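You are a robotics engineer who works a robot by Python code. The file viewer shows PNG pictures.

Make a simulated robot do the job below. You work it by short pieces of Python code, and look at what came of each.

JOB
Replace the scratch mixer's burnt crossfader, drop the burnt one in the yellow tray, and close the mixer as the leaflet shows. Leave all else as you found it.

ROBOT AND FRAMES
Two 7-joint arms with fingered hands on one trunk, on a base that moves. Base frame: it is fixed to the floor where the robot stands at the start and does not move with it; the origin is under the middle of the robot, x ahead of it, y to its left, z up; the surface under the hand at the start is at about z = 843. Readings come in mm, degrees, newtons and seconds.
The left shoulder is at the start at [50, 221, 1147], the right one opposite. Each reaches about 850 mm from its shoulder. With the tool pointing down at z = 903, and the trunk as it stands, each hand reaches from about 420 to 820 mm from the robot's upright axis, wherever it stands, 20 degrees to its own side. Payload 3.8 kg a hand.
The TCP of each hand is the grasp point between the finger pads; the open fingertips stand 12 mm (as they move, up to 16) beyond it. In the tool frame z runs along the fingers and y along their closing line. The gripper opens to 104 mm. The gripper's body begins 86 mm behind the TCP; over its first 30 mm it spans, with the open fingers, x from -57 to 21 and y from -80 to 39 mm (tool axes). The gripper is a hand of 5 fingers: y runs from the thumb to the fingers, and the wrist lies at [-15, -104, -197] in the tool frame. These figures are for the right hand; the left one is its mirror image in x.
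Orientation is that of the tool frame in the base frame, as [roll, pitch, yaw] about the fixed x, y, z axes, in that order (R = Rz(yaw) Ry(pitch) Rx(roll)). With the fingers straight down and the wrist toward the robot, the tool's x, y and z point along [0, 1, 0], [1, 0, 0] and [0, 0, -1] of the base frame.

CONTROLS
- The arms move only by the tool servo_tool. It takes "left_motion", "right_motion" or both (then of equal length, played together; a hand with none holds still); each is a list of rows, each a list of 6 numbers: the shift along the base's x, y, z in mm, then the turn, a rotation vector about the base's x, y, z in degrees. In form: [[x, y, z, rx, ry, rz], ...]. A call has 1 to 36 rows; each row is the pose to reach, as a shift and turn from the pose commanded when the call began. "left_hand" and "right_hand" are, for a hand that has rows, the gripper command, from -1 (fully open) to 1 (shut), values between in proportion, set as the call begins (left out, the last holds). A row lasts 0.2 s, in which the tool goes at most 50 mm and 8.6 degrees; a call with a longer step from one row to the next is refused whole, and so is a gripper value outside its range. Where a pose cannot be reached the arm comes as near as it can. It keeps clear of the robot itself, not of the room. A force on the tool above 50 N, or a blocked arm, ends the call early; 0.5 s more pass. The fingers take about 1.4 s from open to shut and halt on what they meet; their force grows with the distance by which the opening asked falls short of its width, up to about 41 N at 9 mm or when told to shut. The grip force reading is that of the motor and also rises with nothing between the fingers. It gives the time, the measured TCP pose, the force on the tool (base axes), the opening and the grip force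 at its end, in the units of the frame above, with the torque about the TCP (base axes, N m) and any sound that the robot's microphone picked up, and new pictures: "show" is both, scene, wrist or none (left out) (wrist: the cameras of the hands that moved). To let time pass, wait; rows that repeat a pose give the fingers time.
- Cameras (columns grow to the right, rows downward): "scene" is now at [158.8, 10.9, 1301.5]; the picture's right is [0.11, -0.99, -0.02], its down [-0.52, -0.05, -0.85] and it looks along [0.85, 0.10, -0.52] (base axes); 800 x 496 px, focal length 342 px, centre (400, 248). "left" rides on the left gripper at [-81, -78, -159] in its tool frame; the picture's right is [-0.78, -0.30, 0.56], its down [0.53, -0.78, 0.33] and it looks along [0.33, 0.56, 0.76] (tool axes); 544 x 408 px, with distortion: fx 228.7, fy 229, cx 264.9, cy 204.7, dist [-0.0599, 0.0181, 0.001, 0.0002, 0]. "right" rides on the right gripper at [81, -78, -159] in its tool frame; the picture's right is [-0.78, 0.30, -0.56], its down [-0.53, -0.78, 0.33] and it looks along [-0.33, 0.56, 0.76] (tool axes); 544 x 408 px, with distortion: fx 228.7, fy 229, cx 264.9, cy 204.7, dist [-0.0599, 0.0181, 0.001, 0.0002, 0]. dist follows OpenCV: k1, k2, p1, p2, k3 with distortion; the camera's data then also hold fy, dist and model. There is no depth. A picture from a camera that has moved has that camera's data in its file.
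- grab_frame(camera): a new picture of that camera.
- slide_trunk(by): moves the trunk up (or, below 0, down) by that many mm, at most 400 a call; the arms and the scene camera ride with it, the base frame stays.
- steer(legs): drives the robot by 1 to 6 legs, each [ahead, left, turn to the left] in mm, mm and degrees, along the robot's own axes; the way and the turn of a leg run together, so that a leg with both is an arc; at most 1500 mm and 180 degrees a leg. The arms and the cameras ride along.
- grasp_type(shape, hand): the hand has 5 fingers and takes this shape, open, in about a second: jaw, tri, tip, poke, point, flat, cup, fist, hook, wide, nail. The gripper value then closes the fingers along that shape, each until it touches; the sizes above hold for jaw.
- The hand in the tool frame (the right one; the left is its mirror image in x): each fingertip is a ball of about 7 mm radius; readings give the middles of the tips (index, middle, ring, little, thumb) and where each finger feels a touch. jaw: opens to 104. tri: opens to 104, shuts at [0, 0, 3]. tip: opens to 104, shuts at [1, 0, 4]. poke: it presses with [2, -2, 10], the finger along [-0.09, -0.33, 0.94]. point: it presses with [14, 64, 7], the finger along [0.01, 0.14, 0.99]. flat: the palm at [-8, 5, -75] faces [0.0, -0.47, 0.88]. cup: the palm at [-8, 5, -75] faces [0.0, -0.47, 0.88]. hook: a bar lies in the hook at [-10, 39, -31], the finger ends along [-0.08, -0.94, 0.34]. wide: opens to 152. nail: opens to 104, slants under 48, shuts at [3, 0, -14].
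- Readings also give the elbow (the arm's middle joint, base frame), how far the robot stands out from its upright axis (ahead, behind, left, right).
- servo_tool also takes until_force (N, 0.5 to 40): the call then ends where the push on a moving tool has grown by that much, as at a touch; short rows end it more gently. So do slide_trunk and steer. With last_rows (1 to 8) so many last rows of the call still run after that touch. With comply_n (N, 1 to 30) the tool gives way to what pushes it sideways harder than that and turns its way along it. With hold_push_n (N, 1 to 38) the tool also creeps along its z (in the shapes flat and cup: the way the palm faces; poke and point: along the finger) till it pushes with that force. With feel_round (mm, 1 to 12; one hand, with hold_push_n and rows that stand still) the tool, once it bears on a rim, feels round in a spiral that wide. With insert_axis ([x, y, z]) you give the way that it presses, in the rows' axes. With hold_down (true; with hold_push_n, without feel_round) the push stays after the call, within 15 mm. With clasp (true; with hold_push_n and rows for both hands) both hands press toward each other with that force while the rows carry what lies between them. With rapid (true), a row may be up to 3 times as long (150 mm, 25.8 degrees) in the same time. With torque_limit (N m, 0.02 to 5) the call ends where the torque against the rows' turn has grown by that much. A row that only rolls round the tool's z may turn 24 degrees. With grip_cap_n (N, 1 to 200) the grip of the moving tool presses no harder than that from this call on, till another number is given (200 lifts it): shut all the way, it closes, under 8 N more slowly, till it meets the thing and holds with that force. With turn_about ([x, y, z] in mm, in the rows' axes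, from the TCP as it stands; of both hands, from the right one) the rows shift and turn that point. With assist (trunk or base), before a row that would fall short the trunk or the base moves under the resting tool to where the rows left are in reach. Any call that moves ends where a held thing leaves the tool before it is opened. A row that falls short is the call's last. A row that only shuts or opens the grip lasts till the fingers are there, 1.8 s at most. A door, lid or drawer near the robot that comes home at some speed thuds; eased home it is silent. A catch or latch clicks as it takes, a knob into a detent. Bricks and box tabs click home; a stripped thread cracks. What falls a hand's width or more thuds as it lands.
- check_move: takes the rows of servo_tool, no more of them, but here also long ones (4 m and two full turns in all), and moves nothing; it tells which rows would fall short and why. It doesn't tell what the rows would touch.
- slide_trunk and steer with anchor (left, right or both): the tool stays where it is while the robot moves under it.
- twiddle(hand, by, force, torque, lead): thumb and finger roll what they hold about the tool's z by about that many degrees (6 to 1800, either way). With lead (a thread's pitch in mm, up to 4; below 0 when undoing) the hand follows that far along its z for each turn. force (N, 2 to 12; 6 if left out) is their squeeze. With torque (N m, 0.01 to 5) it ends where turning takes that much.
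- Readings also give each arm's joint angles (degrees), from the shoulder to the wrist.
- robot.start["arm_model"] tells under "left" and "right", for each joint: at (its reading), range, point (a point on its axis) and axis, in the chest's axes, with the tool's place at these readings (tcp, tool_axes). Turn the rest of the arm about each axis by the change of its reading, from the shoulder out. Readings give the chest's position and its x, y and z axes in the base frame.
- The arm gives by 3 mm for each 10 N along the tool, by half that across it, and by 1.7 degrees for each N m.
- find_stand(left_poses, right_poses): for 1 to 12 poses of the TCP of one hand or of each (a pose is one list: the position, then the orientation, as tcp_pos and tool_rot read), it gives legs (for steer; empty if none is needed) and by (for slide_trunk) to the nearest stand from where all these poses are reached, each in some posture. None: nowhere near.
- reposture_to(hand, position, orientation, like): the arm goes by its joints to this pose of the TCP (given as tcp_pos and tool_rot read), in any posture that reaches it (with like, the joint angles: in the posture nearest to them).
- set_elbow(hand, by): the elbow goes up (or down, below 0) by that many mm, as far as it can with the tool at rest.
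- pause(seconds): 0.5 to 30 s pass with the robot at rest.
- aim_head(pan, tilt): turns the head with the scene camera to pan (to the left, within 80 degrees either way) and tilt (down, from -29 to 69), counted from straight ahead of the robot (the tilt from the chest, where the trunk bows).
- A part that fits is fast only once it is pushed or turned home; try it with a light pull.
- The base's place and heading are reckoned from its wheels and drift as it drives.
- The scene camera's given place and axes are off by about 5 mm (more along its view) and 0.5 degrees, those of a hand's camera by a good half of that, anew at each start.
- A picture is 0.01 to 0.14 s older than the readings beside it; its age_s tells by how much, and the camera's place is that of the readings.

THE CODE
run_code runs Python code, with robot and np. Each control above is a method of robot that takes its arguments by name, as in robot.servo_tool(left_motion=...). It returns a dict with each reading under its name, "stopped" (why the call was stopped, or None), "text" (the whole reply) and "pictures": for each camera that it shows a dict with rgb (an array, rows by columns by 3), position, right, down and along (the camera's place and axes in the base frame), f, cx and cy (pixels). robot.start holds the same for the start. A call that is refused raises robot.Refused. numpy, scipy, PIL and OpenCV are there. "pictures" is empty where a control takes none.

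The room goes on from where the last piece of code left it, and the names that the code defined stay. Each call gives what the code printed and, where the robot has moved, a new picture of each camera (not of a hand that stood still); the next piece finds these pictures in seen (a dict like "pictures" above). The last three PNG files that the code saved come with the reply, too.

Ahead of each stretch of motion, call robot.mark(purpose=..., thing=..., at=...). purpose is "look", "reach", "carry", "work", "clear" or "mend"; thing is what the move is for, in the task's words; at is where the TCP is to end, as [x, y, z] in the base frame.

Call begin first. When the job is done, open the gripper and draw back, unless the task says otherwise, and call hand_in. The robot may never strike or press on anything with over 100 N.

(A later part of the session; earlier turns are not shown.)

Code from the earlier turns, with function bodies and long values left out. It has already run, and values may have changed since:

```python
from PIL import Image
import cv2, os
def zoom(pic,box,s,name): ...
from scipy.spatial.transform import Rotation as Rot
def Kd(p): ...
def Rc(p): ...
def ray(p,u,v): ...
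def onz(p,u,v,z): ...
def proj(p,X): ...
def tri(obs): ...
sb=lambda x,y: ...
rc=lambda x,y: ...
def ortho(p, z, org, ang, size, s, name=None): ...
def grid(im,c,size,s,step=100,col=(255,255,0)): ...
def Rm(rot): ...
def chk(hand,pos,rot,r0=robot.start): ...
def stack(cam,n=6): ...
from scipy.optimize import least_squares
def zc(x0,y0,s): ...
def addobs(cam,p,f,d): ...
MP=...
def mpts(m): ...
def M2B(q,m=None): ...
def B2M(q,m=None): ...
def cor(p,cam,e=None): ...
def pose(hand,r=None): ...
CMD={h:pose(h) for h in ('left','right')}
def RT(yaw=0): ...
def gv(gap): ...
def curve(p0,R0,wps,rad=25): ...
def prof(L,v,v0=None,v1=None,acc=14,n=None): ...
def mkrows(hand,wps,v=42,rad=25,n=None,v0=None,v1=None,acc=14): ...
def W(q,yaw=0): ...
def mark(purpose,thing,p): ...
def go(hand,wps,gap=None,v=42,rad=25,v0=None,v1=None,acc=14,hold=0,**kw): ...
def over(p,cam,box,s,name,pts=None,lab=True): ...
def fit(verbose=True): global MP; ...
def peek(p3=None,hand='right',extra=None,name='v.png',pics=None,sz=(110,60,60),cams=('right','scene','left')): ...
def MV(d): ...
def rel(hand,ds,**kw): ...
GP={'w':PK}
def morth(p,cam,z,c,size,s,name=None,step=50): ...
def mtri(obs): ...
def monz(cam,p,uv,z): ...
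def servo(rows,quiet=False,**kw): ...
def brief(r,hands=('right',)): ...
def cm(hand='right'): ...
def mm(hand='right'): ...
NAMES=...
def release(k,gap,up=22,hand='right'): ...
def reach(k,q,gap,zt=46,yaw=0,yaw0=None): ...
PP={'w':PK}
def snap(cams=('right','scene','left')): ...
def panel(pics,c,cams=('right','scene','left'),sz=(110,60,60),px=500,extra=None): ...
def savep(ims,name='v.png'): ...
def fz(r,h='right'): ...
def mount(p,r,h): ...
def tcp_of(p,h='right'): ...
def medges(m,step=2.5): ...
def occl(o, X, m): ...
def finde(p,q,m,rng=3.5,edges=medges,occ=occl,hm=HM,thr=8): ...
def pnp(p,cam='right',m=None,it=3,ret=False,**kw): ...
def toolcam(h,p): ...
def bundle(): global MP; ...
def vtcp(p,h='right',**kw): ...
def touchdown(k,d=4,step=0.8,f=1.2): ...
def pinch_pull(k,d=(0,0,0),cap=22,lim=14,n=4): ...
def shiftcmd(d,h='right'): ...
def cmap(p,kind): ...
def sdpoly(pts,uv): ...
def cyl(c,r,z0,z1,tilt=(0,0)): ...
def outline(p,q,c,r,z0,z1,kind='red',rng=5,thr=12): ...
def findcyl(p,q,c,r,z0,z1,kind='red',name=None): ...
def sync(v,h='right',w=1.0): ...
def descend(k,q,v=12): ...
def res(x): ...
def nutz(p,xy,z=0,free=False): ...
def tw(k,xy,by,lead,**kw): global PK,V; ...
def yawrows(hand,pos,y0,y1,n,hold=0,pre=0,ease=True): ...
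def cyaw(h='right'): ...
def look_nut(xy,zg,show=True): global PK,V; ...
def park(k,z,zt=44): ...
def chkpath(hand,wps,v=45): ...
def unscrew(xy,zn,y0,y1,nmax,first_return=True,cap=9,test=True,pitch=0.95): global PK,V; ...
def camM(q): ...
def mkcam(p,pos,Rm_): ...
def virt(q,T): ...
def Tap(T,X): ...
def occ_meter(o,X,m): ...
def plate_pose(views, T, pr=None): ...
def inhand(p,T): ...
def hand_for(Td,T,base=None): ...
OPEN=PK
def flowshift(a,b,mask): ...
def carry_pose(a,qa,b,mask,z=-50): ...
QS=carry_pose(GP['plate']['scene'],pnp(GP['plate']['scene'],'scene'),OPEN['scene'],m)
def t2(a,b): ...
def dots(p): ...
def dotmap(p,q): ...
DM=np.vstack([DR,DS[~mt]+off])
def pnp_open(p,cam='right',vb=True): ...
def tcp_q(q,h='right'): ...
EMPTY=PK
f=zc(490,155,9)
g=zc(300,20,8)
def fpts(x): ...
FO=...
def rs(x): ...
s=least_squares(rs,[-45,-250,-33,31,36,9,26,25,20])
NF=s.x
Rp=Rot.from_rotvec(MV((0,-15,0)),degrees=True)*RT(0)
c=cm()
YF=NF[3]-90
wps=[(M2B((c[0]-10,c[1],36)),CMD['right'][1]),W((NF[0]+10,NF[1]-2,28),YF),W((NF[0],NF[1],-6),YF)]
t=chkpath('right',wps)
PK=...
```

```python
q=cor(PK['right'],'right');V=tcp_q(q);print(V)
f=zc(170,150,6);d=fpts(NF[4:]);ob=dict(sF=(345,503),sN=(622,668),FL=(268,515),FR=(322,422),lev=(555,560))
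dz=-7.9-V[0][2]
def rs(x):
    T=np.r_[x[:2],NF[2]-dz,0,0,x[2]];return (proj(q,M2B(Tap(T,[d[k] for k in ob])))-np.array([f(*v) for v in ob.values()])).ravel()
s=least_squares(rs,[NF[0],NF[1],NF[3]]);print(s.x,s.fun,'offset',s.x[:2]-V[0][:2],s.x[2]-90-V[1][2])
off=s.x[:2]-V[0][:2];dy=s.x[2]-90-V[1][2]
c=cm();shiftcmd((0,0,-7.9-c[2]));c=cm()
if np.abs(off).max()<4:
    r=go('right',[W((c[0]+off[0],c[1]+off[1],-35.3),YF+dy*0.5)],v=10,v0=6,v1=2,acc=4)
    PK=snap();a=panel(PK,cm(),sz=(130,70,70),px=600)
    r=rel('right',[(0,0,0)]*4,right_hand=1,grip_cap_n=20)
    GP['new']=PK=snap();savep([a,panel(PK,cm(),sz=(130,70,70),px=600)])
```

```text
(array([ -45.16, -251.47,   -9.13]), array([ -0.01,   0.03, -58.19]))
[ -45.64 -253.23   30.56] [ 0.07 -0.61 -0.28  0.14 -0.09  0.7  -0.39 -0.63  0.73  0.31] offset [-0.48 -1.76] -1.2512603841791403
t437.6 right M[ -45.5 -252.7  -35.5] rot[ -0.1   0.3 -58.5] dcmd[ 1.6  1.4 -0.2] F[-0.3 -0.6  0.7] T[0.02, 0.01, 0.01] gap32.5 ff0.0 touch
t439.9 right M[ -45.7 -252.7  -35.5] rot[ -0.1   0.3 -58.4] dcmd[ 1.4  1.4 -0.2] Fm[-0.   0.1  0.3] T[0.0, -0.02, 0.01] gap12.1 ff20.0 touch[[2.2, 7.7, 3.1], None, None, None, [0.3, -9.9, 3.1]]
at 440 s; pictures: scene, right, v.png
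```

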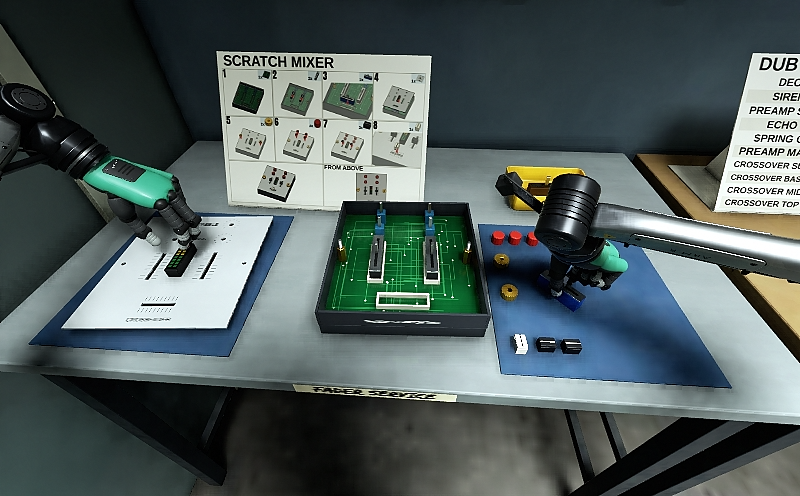

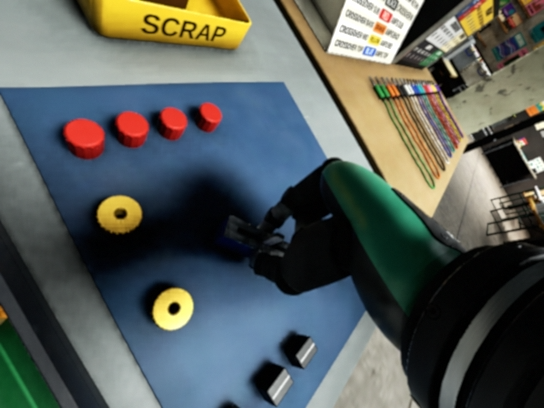

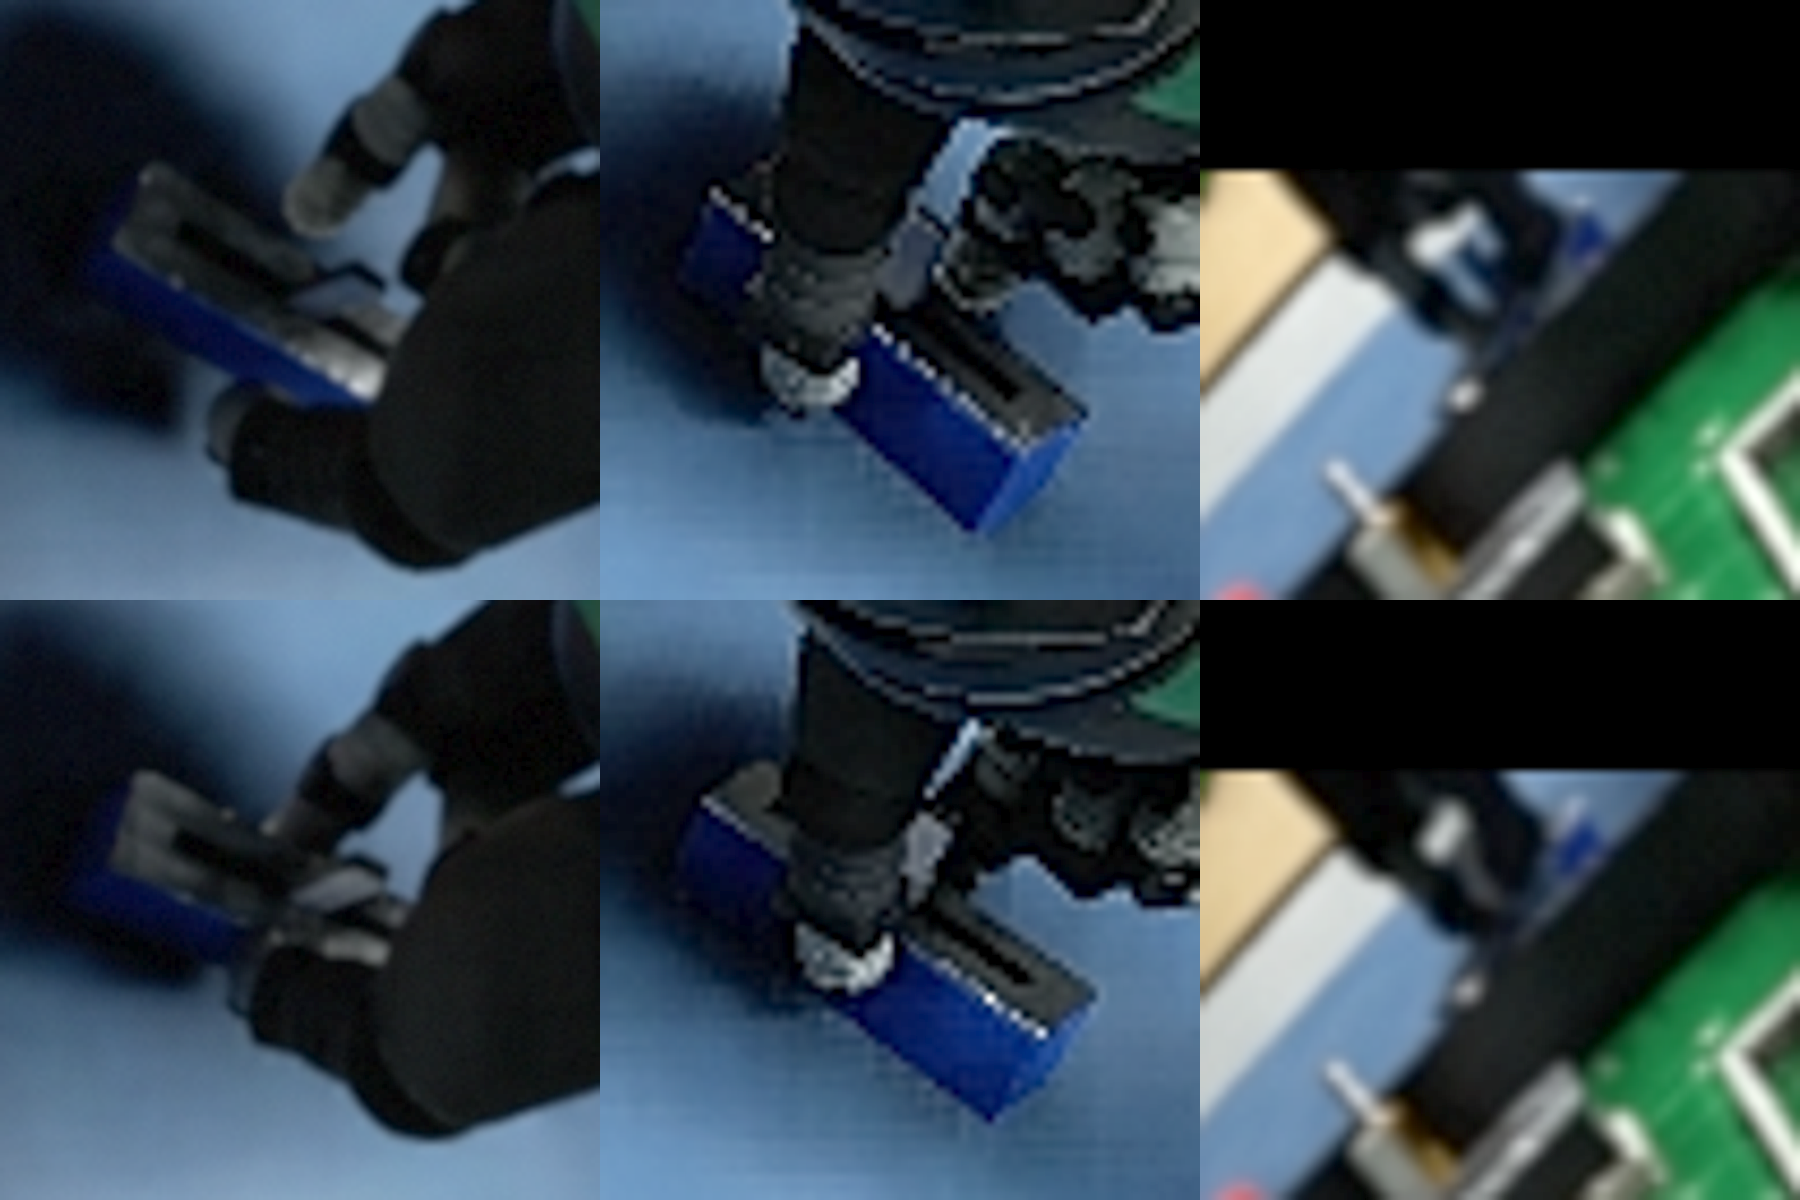

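```python
c=cm();shiftcmd((1.0,1.0,0));c=cm()
mark("carry",NAMES['new'],M2B((-88,0,-6)))
r=go('right',[W((c[0],c[1],0),YF),W((c[0]-6,c[1]+25,62),YF+14),W((-88,-4,58),-4),W((-88,0,10),-4)],v=40,rad=24,v0=6,v1=3,acc=8)
PK=snap();q=pnp_open(PK['right']);V=tcp_q(q);print(V,cm())
def gz(p,box,s,name,g=0.6):
    im=np.array(Image.fromarray(p['rgb']).crop(box).resize((int((box[2]-box[0])*s),int((box[3]-box[1])*s)),Image.BICUBIC));Image.fromarray((255*(im/255.)**g).astype('u1')).save(name)
gz(PK['right'],(195,195,305,295),10,'a.png');gz(PK['scene'],(365,260,445,320),14,'b.png');gz(PK['left'],(220,0,290,70),14,'c.png')
```

```text
t443.3 right M[-86.8  -0.6  11. ] rot[-0.1  0.1 -3.6] dcmd[ 1.2 -0.6  1. ] F[ 0.1  0.7 -1.4] T[-0.01, 0.02, 0.01] gap12.0 ff20.2 touch[[1.4, 7.8, 3.7], None, None, None, [0.6, -9.8, 3.0]]
dots 17 res 0.11 [ 0.7   0.12 -0.56 -0.43  0.03  0.12]
(array([-89.07,  -2.35,  10.71]), array([-0.24,  0.29, -4.04])) [-88.  -0.  10.]
at 443 s; pictures: scene, right, a.png, b.png, c.png
```

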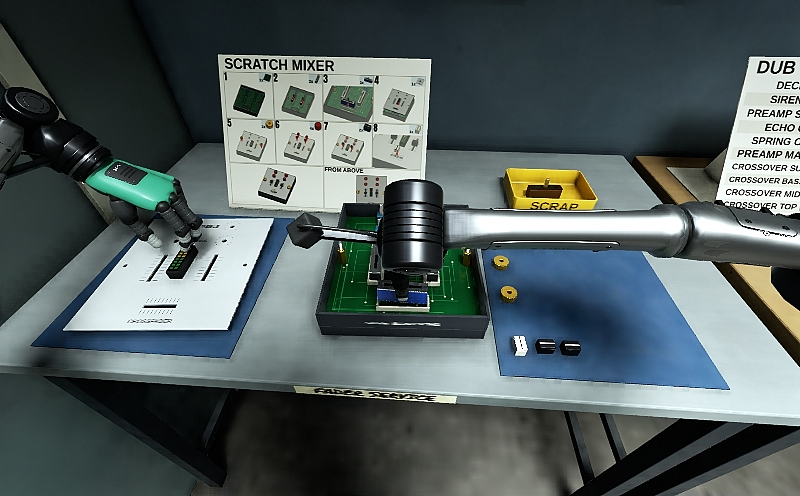

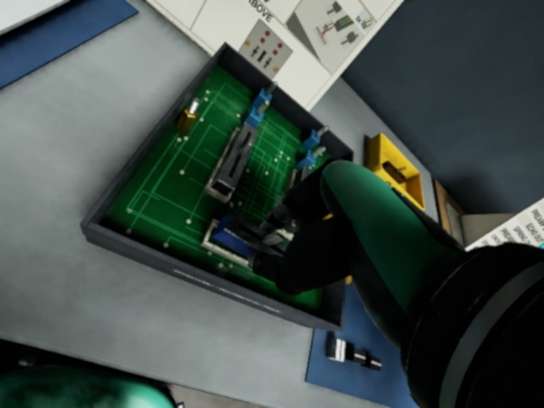

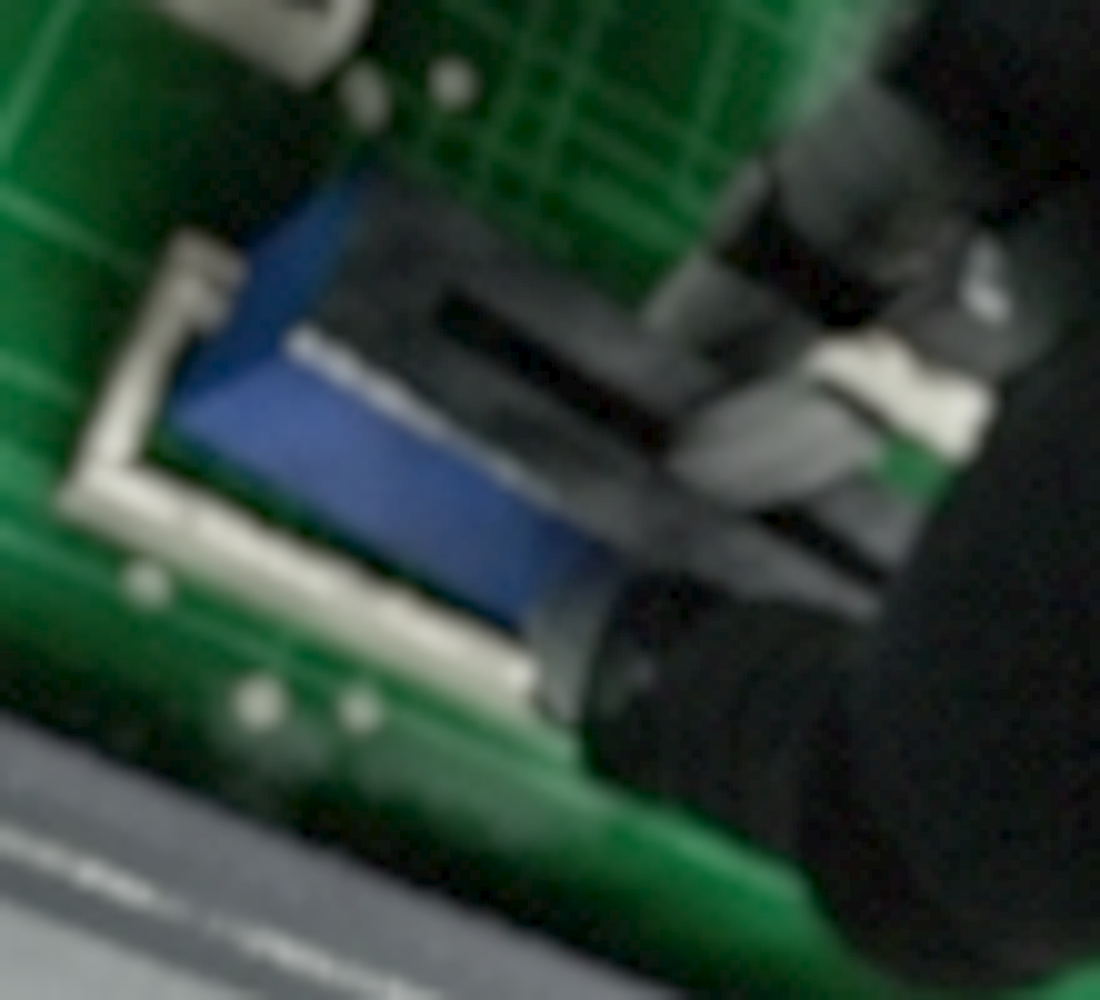

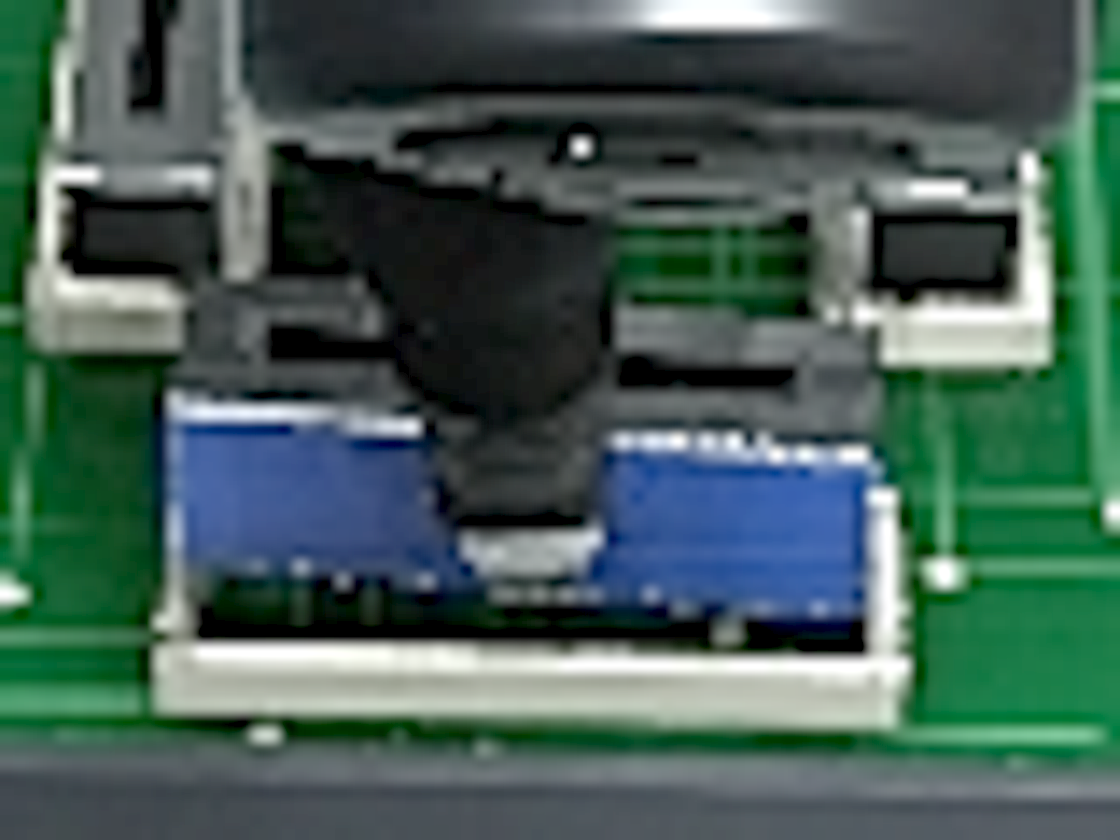

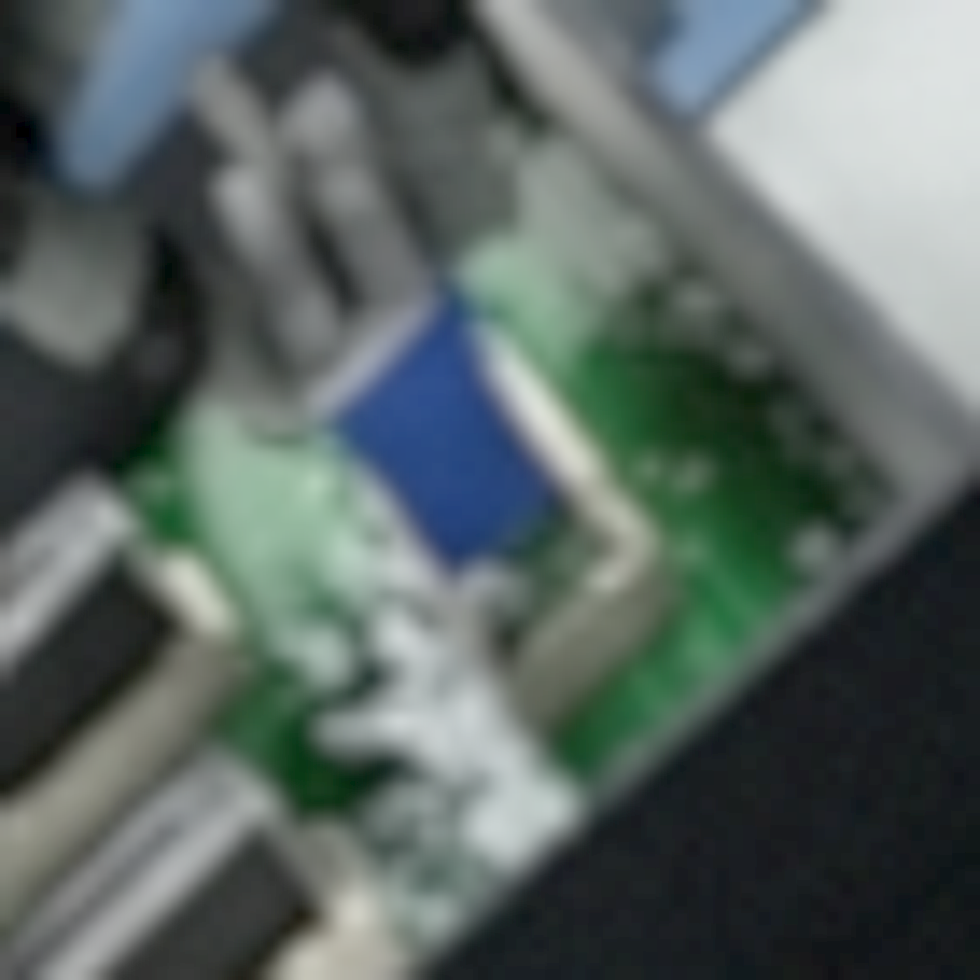

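```python
qr=q;qs=pnp_open(PK['scene'],'scene');ql=cor(PK['left'],'left')
L_,w_,h_,ls_=36,9,25.3,27
fr=zc(195,195,10);fs=zc(365,260,14)
ob=[(qr,(-w_,L_,0),fr(287,335)),(qr,(w_,L_,0),fr(375,160)),(qr,(-w_,L_,-h_),fr(166,420)),(qr,(0,ls_,0),fr(440,305)),
(qs,(-w_,L_,0),fs(167,400)),(qs,(-w_,-L_,0),fs(880,450)),(qs,(-w_,L_,-h_),fs(180,565)),(qs,(-w_,-L_,-h_),fs(868,618)),(qs,(0,ls_,0),fs(268,340)),(qs,(0,-ls_,0),fs(797,378)),(qs,(w_,L_,0),fs(195,280)),(qs,(w_,-L_,0),fs(872,325))]
ln=[(qr,(-w_,L_,0),(-w_,0,0),fr(555,500)),(qr,(-w_,L_,-h_),(-w_,0,-h_),fr(515,627)),(qr,(0,0,0),(0,-ls_,0),fr(880,578))]
def rs(T):
    o=[proj(q,M2B(Tap(T,X)))[0]-uv for q,X,uv in ob]
    for q,A,B_,uv in ln:
        a,b=proj(q,M2B(Tap(T,[A,B_])));t=(b-a)/np.linalg.norm(b-a);o.append([t[0]*(uv[1]-a[1])-t[1]*(uv[0]-a[0])])
    return np.concatenate(o)
s=least_squares(rs,[-88,0,10,0,0,0.]);TF=s.x;print(TF,s.fun,np.sqrt(np.diag(np.linalg.inv(s.jac.T@s.jac)))*0.5);print('bottom centre',Tap(TF,(0,0,-h_)))
for nm,qq,uv in (('in FL',qs,fs(197,640)),('in FR',qs,fs(866,655)),('in FL r',qr,fr(140,460))): print(nm,B2M(onz(qq,*uv,MP['Z']-23)))
qe=pnp_open(EMPTY['right']);qes=pnp_open(EMPTY['scene'],'scene')
def sock(x,y,z): return [(x+a*9.6,y+b*36.6,z) for a,b in ((-1,1),(-1,-1),(1,-1),(1,1))]+[(x+a*12.6,y+b*39.6,z) for a,b in ((-1,1),(-1,-1),(1,-1),(1,1))]
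def wire(p,q,box,s,polys,g=0.7):
    im=np.array(Image.fromarray(p['rgb']).crop(box).resize((int((box[2]-box[0])*s),int((box[3]-box[1])*s)),Image.BICUBIC));im=(255*(im/255.)**g).astype('u1')
    for P_ in polys:
        uv=(proj(q,M2B(P_))+.5-box[:2])*s;cv2.polylines(im,[uv.round().astype('i4')],True,(255,0,255),1)
    return im
sk=sock(-88,0,-23)
savep([np.hstack([wire(EMPTY['right'],qe,(185,210,275,290),10,[sk[:4],sk[4:]]),wire(EMPTY['scene'],qes,(370,270,440,320),16,[sk[:4],sk[4:]])])])
```

```text
dots 25 res 0.16 [ 1.55  0.11 -0.02  0.    0.01  0.55]
[-90.16  -0.12  13.98  -1.02   2.33  -4.81] [ 0.64  0.33  0.73 -0.76  0.32  0.44 -0.55 -0.29 -0.5   0.68 -0.29  0.35 -0.23  0.59  0.06  0.09 -0.5   0.66 -0.45  0.29 -0.55 -0.01  0.85 -0.2   0.37  0.26
 -0.04] [0.49 0.21 0.77 0.85 0.84 0.68]
bottom centre [-91.21  -0.53 -11.29]
in FL [-97.18  34.57 -23.  ]
in FR [-98.14 -36.11 -23.  ]
in FL r [-97.11  34.28 -23.  ]
dots 17 res 0.11 [ 0.84  0.17 -0.65 -0.3   0.04  0.21]
dots 32 res 0.17 [ 0.41  0.68 -0.42 -0.01  0.05  0.02]
at 443 s; pictures: none, as the robot has not moved
```

```python
top=Tap(TF,[(-w_,L_,0),(-w_,-L_,0),(w_,-L_,0),(w_,L_,0)]);bot=Tap(TF,[(-w_,L_,-h_),(-w_,-L_,-h_),(w_,-L_,-h_),(w_,L_,-h_)])
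a=np.hstack([wire(EMPTY['right'],qe,(185,210,275,290),8,[sk[:4],sk[4:]]),wire(EMPTY['scene'],qes,(370,275,440,315),16,[sk[:4],sk[4:]])])
b=np.hstack([wire(PK['right'],qr,(195,200,285,280),8,[sk[4:],top,bot]),wire(PK['scene'],qs,(370,277,440,317),16,[sk[4:],top,bot])])
savep([a,b],'ov.png')
```

```text
at 443 s; pictures: ov.png
```

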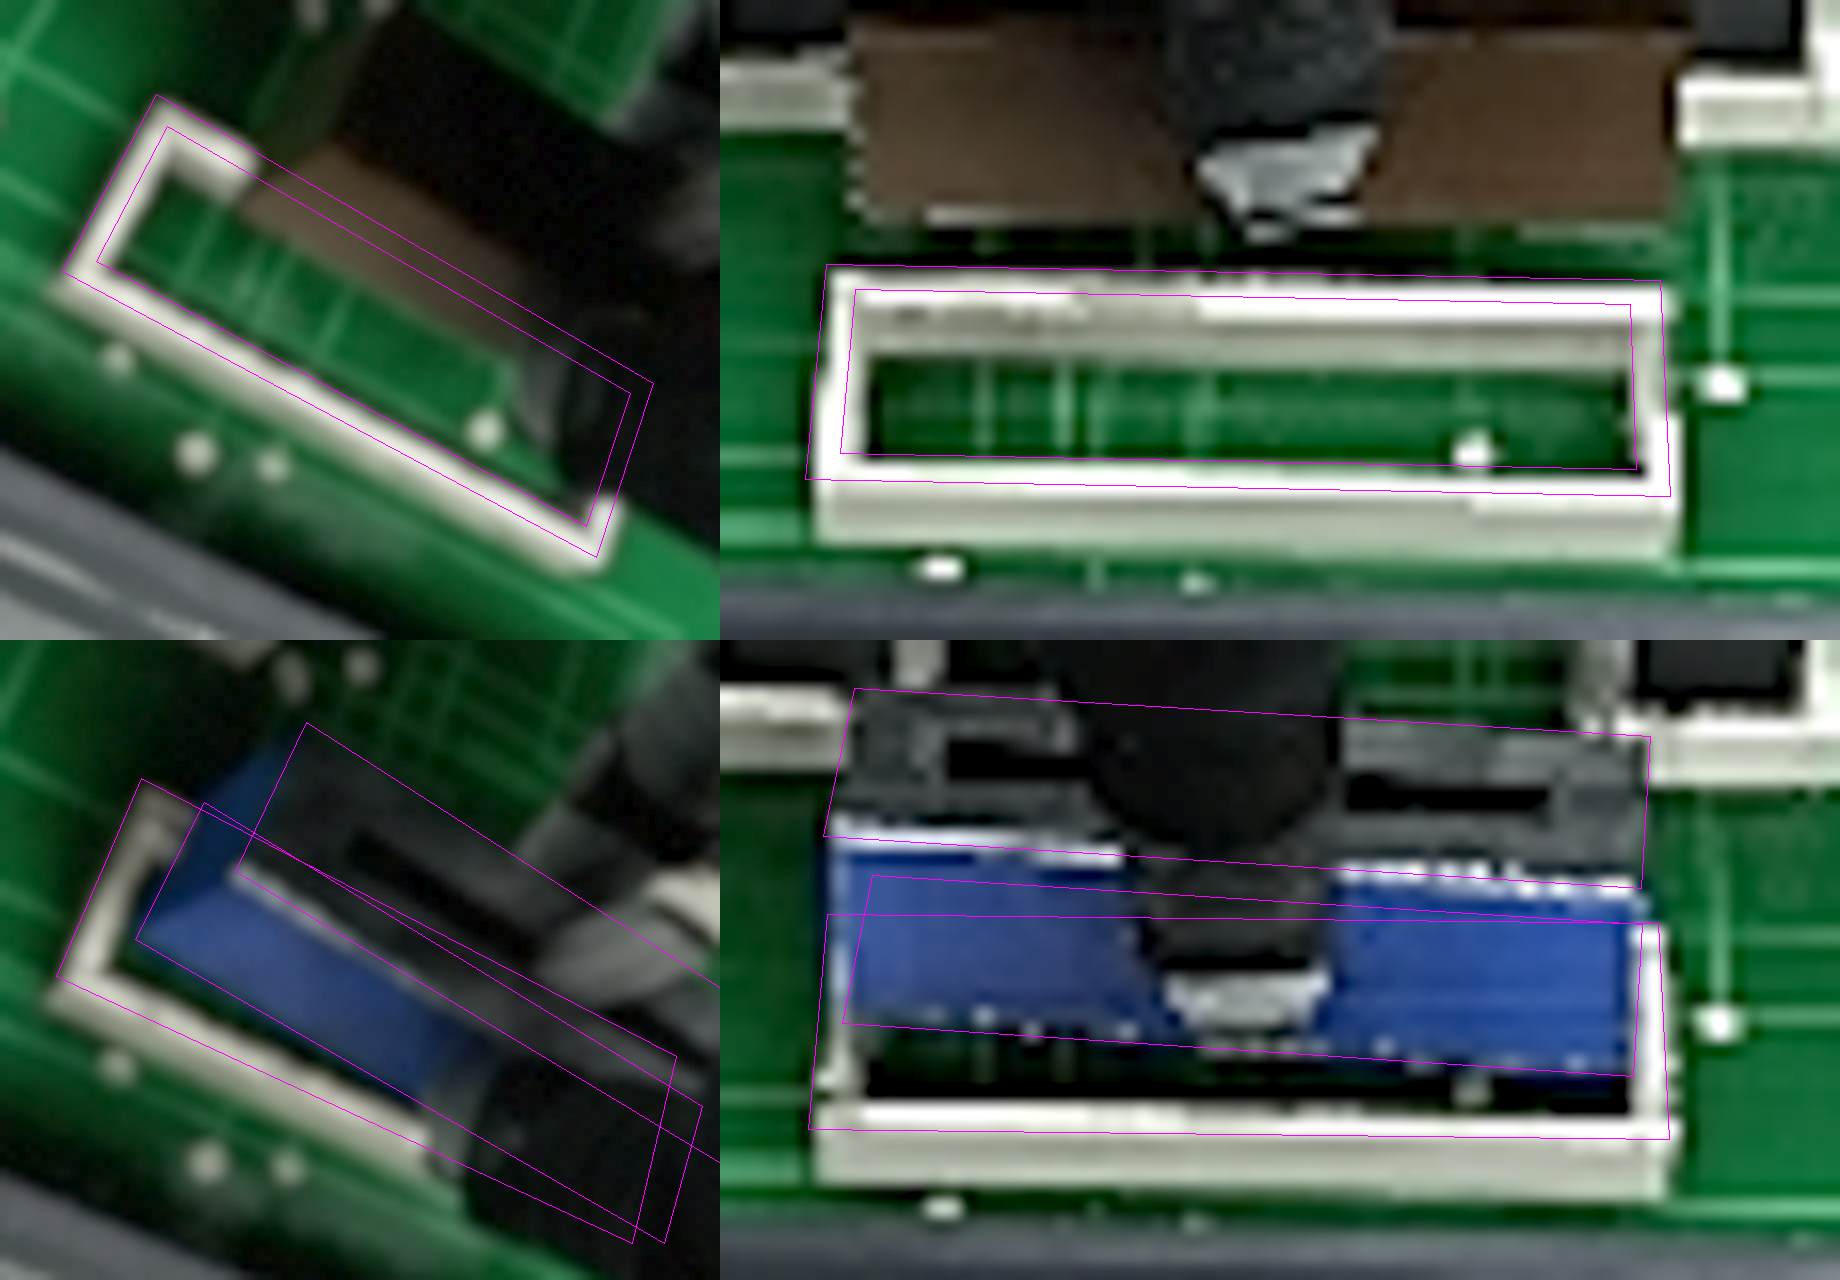

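```python
fl=zc(220,0,14)
ref=[((-101.1,39.0,-23),fl(660,543)),((-101.1,39.0,-31.8),fl(688,615))]
Dl=dots(PK['left']);uv=proj(ql,M2B(DM));dd=np.linalg.norm(uv[:,None]-Dl[None],axis=2);ok=dd.min(1)<4;print(Dl[dd.argmin(1)[ok]]-uv[ok])
offl=np.array(ref[0][1])-proj(ql,M2B(ref[0][0]))[0];print(offl,np.array(ref[1][1])-proj(ql,M2B(ref[1][0]))[0])
ob0=list(ob)
ob=ob0+[(ql,X,np.array(fl(*u))-offl) for X,u in (((-w_,L_,0),(440,272)),((w_,L_,0),(305,408)),((-w_,L_,-h_),(560,500)),((w_,L_,-h_),(455,578)))]
s=least_squares(rs,TF);TF=s.x;print(TF,s.fun[24:32],np.sqrt(np.diag(np.linalg.inv(s.jac.T@s.jac)))*0.5);print('bottom centre',Tap(TF,(0,0,-h_)))
```

```text
[[ 3.36  0.19]
 [ 2.13  3.34]
 [-0.41 -2.04]
 [-1.27  2.63]
 [ 0.39  0.84]
 [-0.9   1.77]
 [ 2.46  1.55]
 [-2.55 -1.87]
 [ 1.99 -3.03]
 [-1.92  3.42]]
[0.73 0.91] [-0.18  1.51]
[-90.23  -0.12  13.99  -1.11   1.48  -4.91] [-0.36  0.74  0.48 -0.24  0.73 -1.59 -0.31  0.87] [0.38 0.2  0.55 0.81 0.7  0.64]
bottom centre [-90.9   -0.58 -11.29]
at 443 s; pictures: none, as the robot has not moved
```

```python
TF[5]=-4.3
w=hand_for(np.array([-88.4,-0.6,-21+h_,0,0,0.]),TF,CMD['right'])
r=go('right',[w],v=7,v0=5,v1=2,acc=3)
PK=snap();qr=pnp_open(PK['right']);V=tcp_q(qr);print(V,cm());qs=pnp_open(PK['scene'],'scene')
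TF2=np.array([-88.4,-0.6,-21+h_,0,0,0.]);sk=sock(-88.4,-0.6,-23)
top=Tap(TF2,[(-w_,L_,0),(-w_,-L_,0),(w_,-L_,0),(w_,L_,0)]);bot=top-[0,0,h_]
a=np.hstack([wire(PK['right'],qr,(195,200,285,280),8,[sk[4:],top,bot]),wire(PK['scene'],qs,(370,277,440,317),16,[sk[4:],top,bot])])
b=np.hstack([wire(PK['right'],qr,(195,200,285,280),8,[]),wire(PK['scene'],qs,(370,277,440,317),16,[])])
savep([a,b],'ov2.png');gz(PK['left'],(220,0,290,70),12,'c.png')
```

```text
t444.7 right M[-86.1  -0.7   0.8] rot[ 1.1 -1.3  0.3] dcmd[ 0.  -0.5  0.4] F[-0.2  0.6 -0.1] T[-0.04, 0.01, -0.02] gap12.0 ff19.8 touch[[1.3, 8.5, 3.8], None, None, None, [1.1, -9.4, 2.9]]
dots 16 res 0.1 [ 1.05  0.11 -0.56 -0.43  0.03  0.08]
(array([-86.48,  -2.48,   2.31]), array([ 0.96, -1.1 ,  0.03])) [-86.09  -0.23   0.37]
dots 23 res 0.19 [ 1.41  0.05 -0.25  0.    0.01  0.54]
at 445 s; pictures: scene, right, ov2.png, c.png
```

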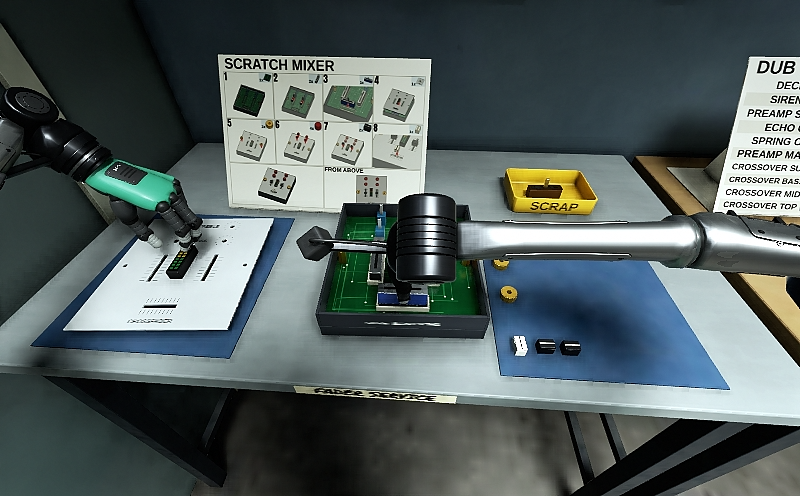

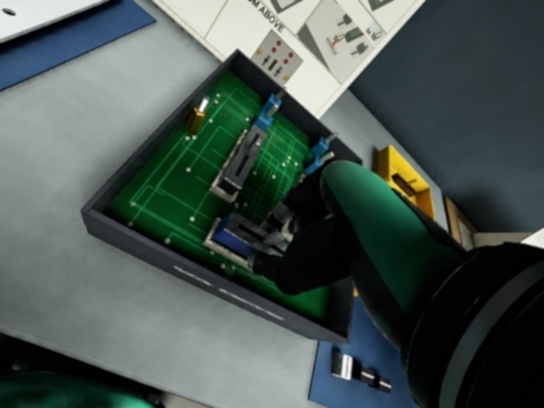

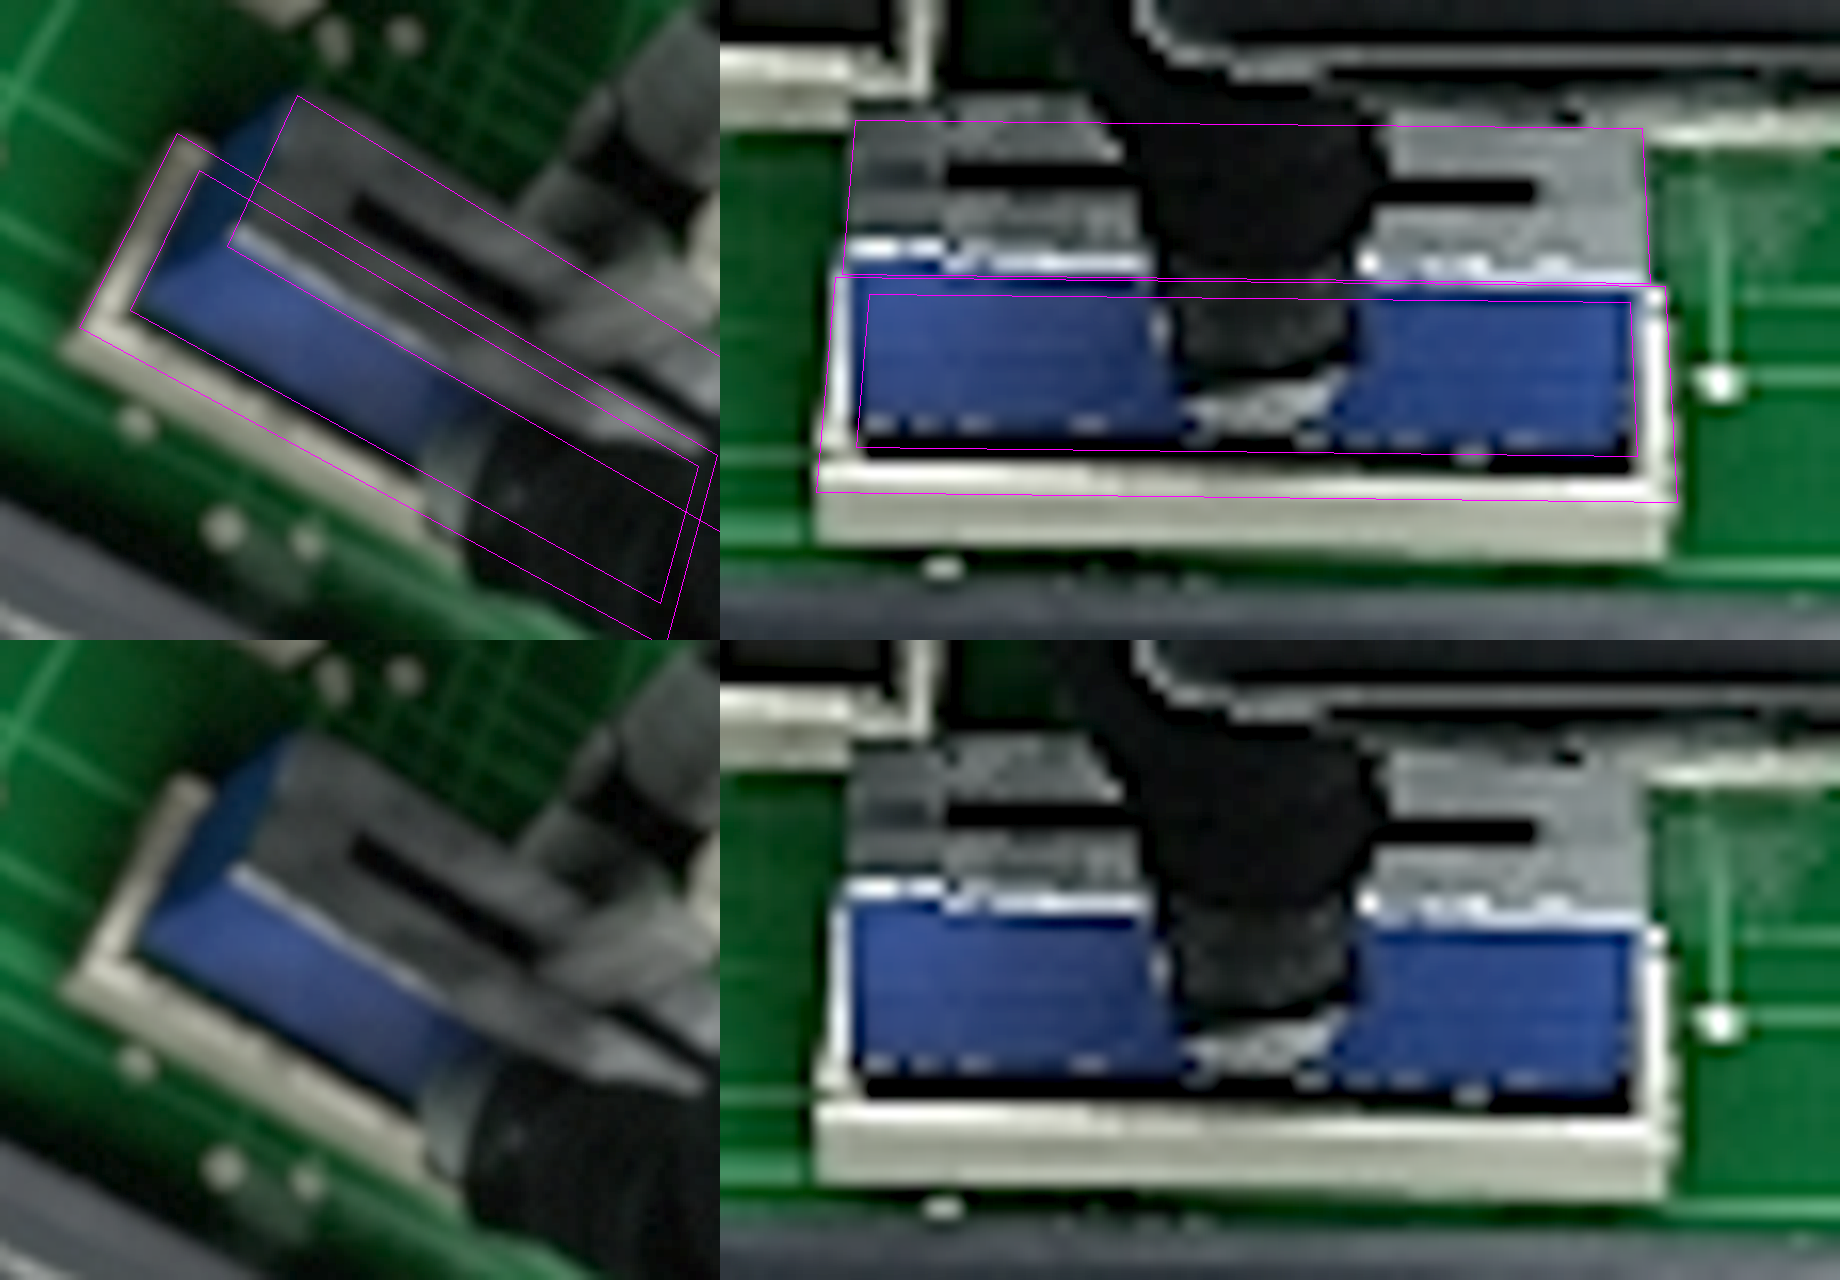

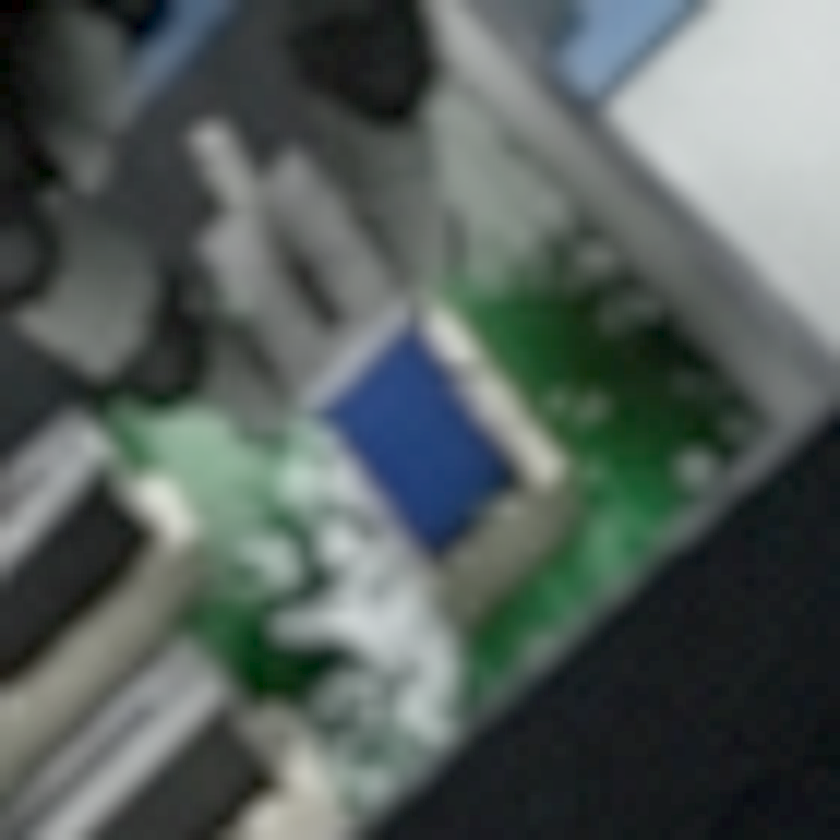

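```python
mark("work",NAMES['new'],M2B((-86,0,-11)))
z0=V[0][2]
r=rel('right',[(-0.3,0,-1.2*i) for i in range(1,13)],until_force=4)
PK=snap();qr=pnp_open(PK['right']);V=tcp_q(qr);print(V,cm(),'went',z0-V[0][2])
savep([np.hstack([wire(PK['right'],qr,(195,200,285,280),8,[]),wire(PK['scene'],qs,(370,277,440,317),16,[])])],'ov3.png')
```

```text
t446.9 right M[-86.9  -3.2  -5.8] rot[ 1.1 -1.3  0.3] dcmd[-0.5 -3.  -0. ] F[-0.9  0.6 -0.6] T[-0.01, -0.01, -0.02] gap12.0 ff20.4 touch[[1.1, 8.5, 3.4], None, None, None, [1.4, -10.2, 2.9]]
   | stopped in row 9 (right hand): the force on the tool changed by as much as was asked; the commanded pose now lies on the row's line, as far along as the tool got
dots 16 res 0.11 [ 0.58  0.36 -0.53 -0.24  0.05  0.06]
(array([-87.35,  -3.77,  -5.47]), array([ 1.02, -1.15,  0.04])) [-86.39  -0.23  -5.81] went 7.783040797389843
at 447 s; pictures: scene, right, ov3.png
```

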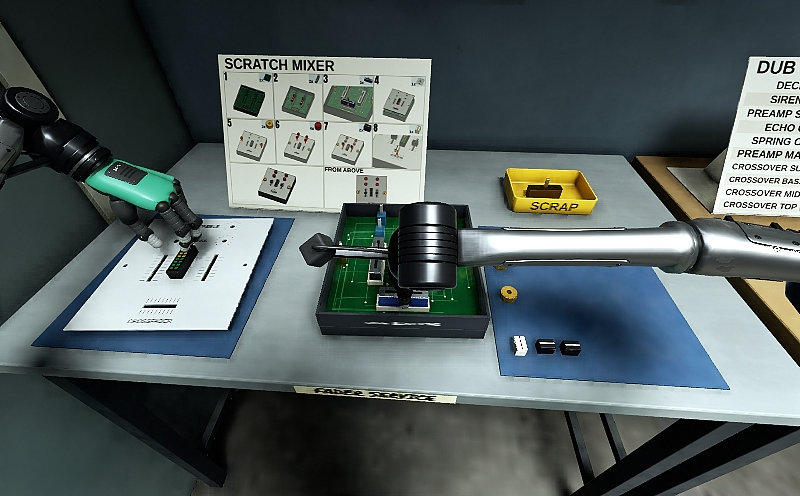

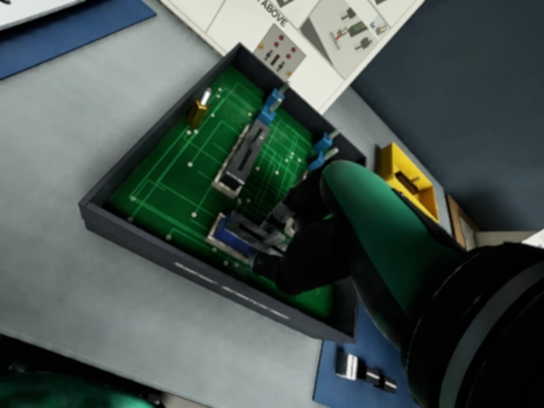

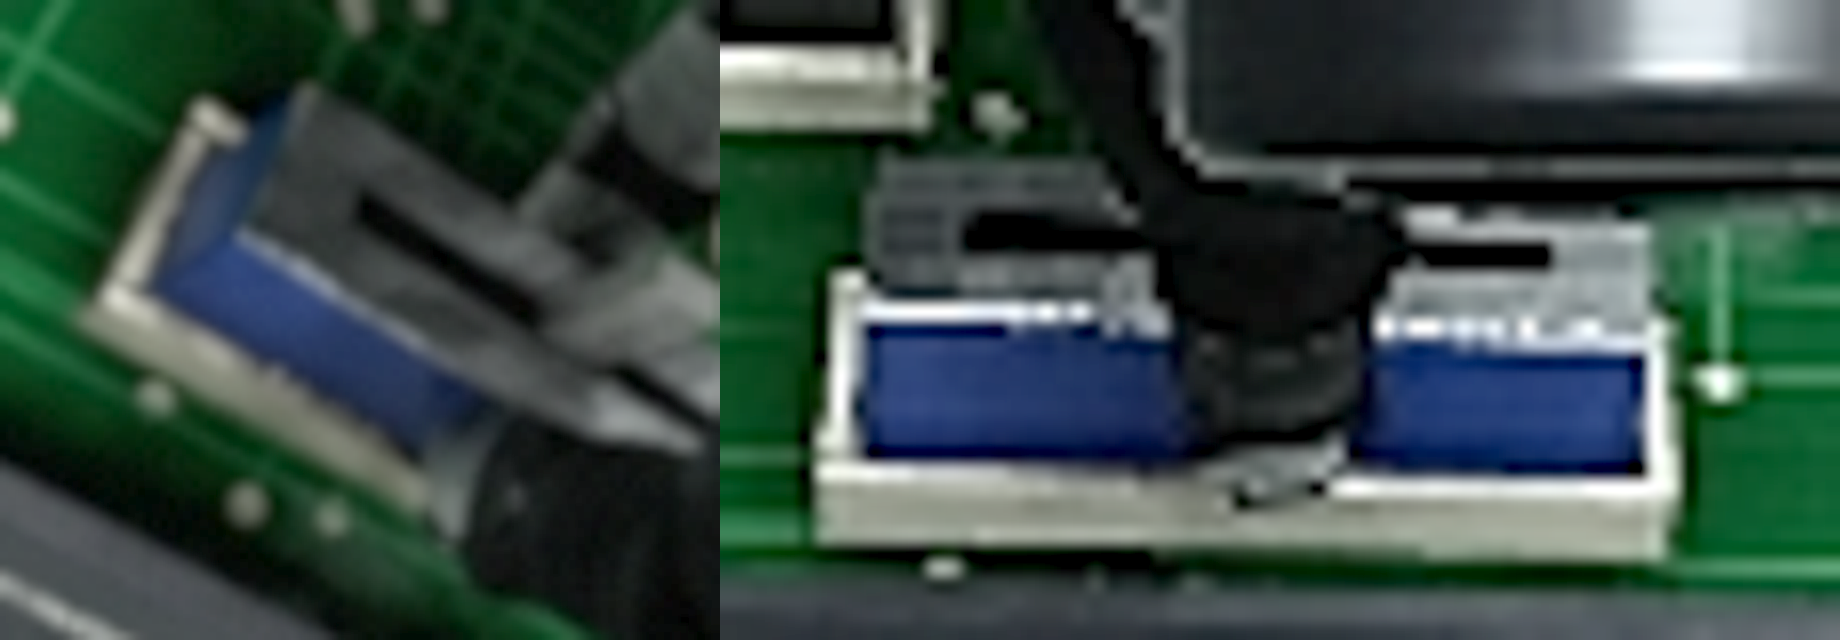

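```python
def push(n=14,rows=8,d=(0,0,0),**kw):
    r=rel('right',[d]*rows,hold_push_n=n,**kw);return r
r=push(14,8,(0,1.0,0))
PK=snap();qr=pnp_open(PK['right']);V=tcp_q(qr);print(V,cm(),'went',z0-V[0][2]);print(r['right_fingertips'])
savep([np.hstack([wire(PK['right'],qr,(195,200,285,280),8,[]),wire(PK['scene'],qs,(370,277,440,317),16,[])]),np.hstack([wire(GP['old']['right'],qr,(195,200,285,280),8,[]),wire(GP['old']['scene'],qs,(370,277,440,317),16,[])])],'ov4.png')
```

```text
t448.7 right M[-86.8  -0.8 -10.9] rot[ 1.1 -1.7  0.4] dcmd[0. 0. 0.] Fm[-2.7 -1.9 12.6] T[0.0, 0.03, -0.02] gap12.1 ff20.2 touch[[1.8, 8.5, 3.7], None, None, None, [-0.4, -10.0, 3.0]]
dots 17 res 0.13 [ 0.64  0.48 -1.07 -0.22  0.04  0.06]
(array([-87.13,  -2.45,  -9.75]), array([ 1.16, -1.51,  0.06])) [-86.83  -0.77 -10.92] went 12.062888214416487
[[1.3, 11.7, 4.5], [-8.7, -1.5, -58.9], [-25.2, -3.7, -65.4], [-37.0, -5.6, -70.9], [0.0, -14.9, 2.1]]
at 449 s; pictures: scene, right, ov4.png
```

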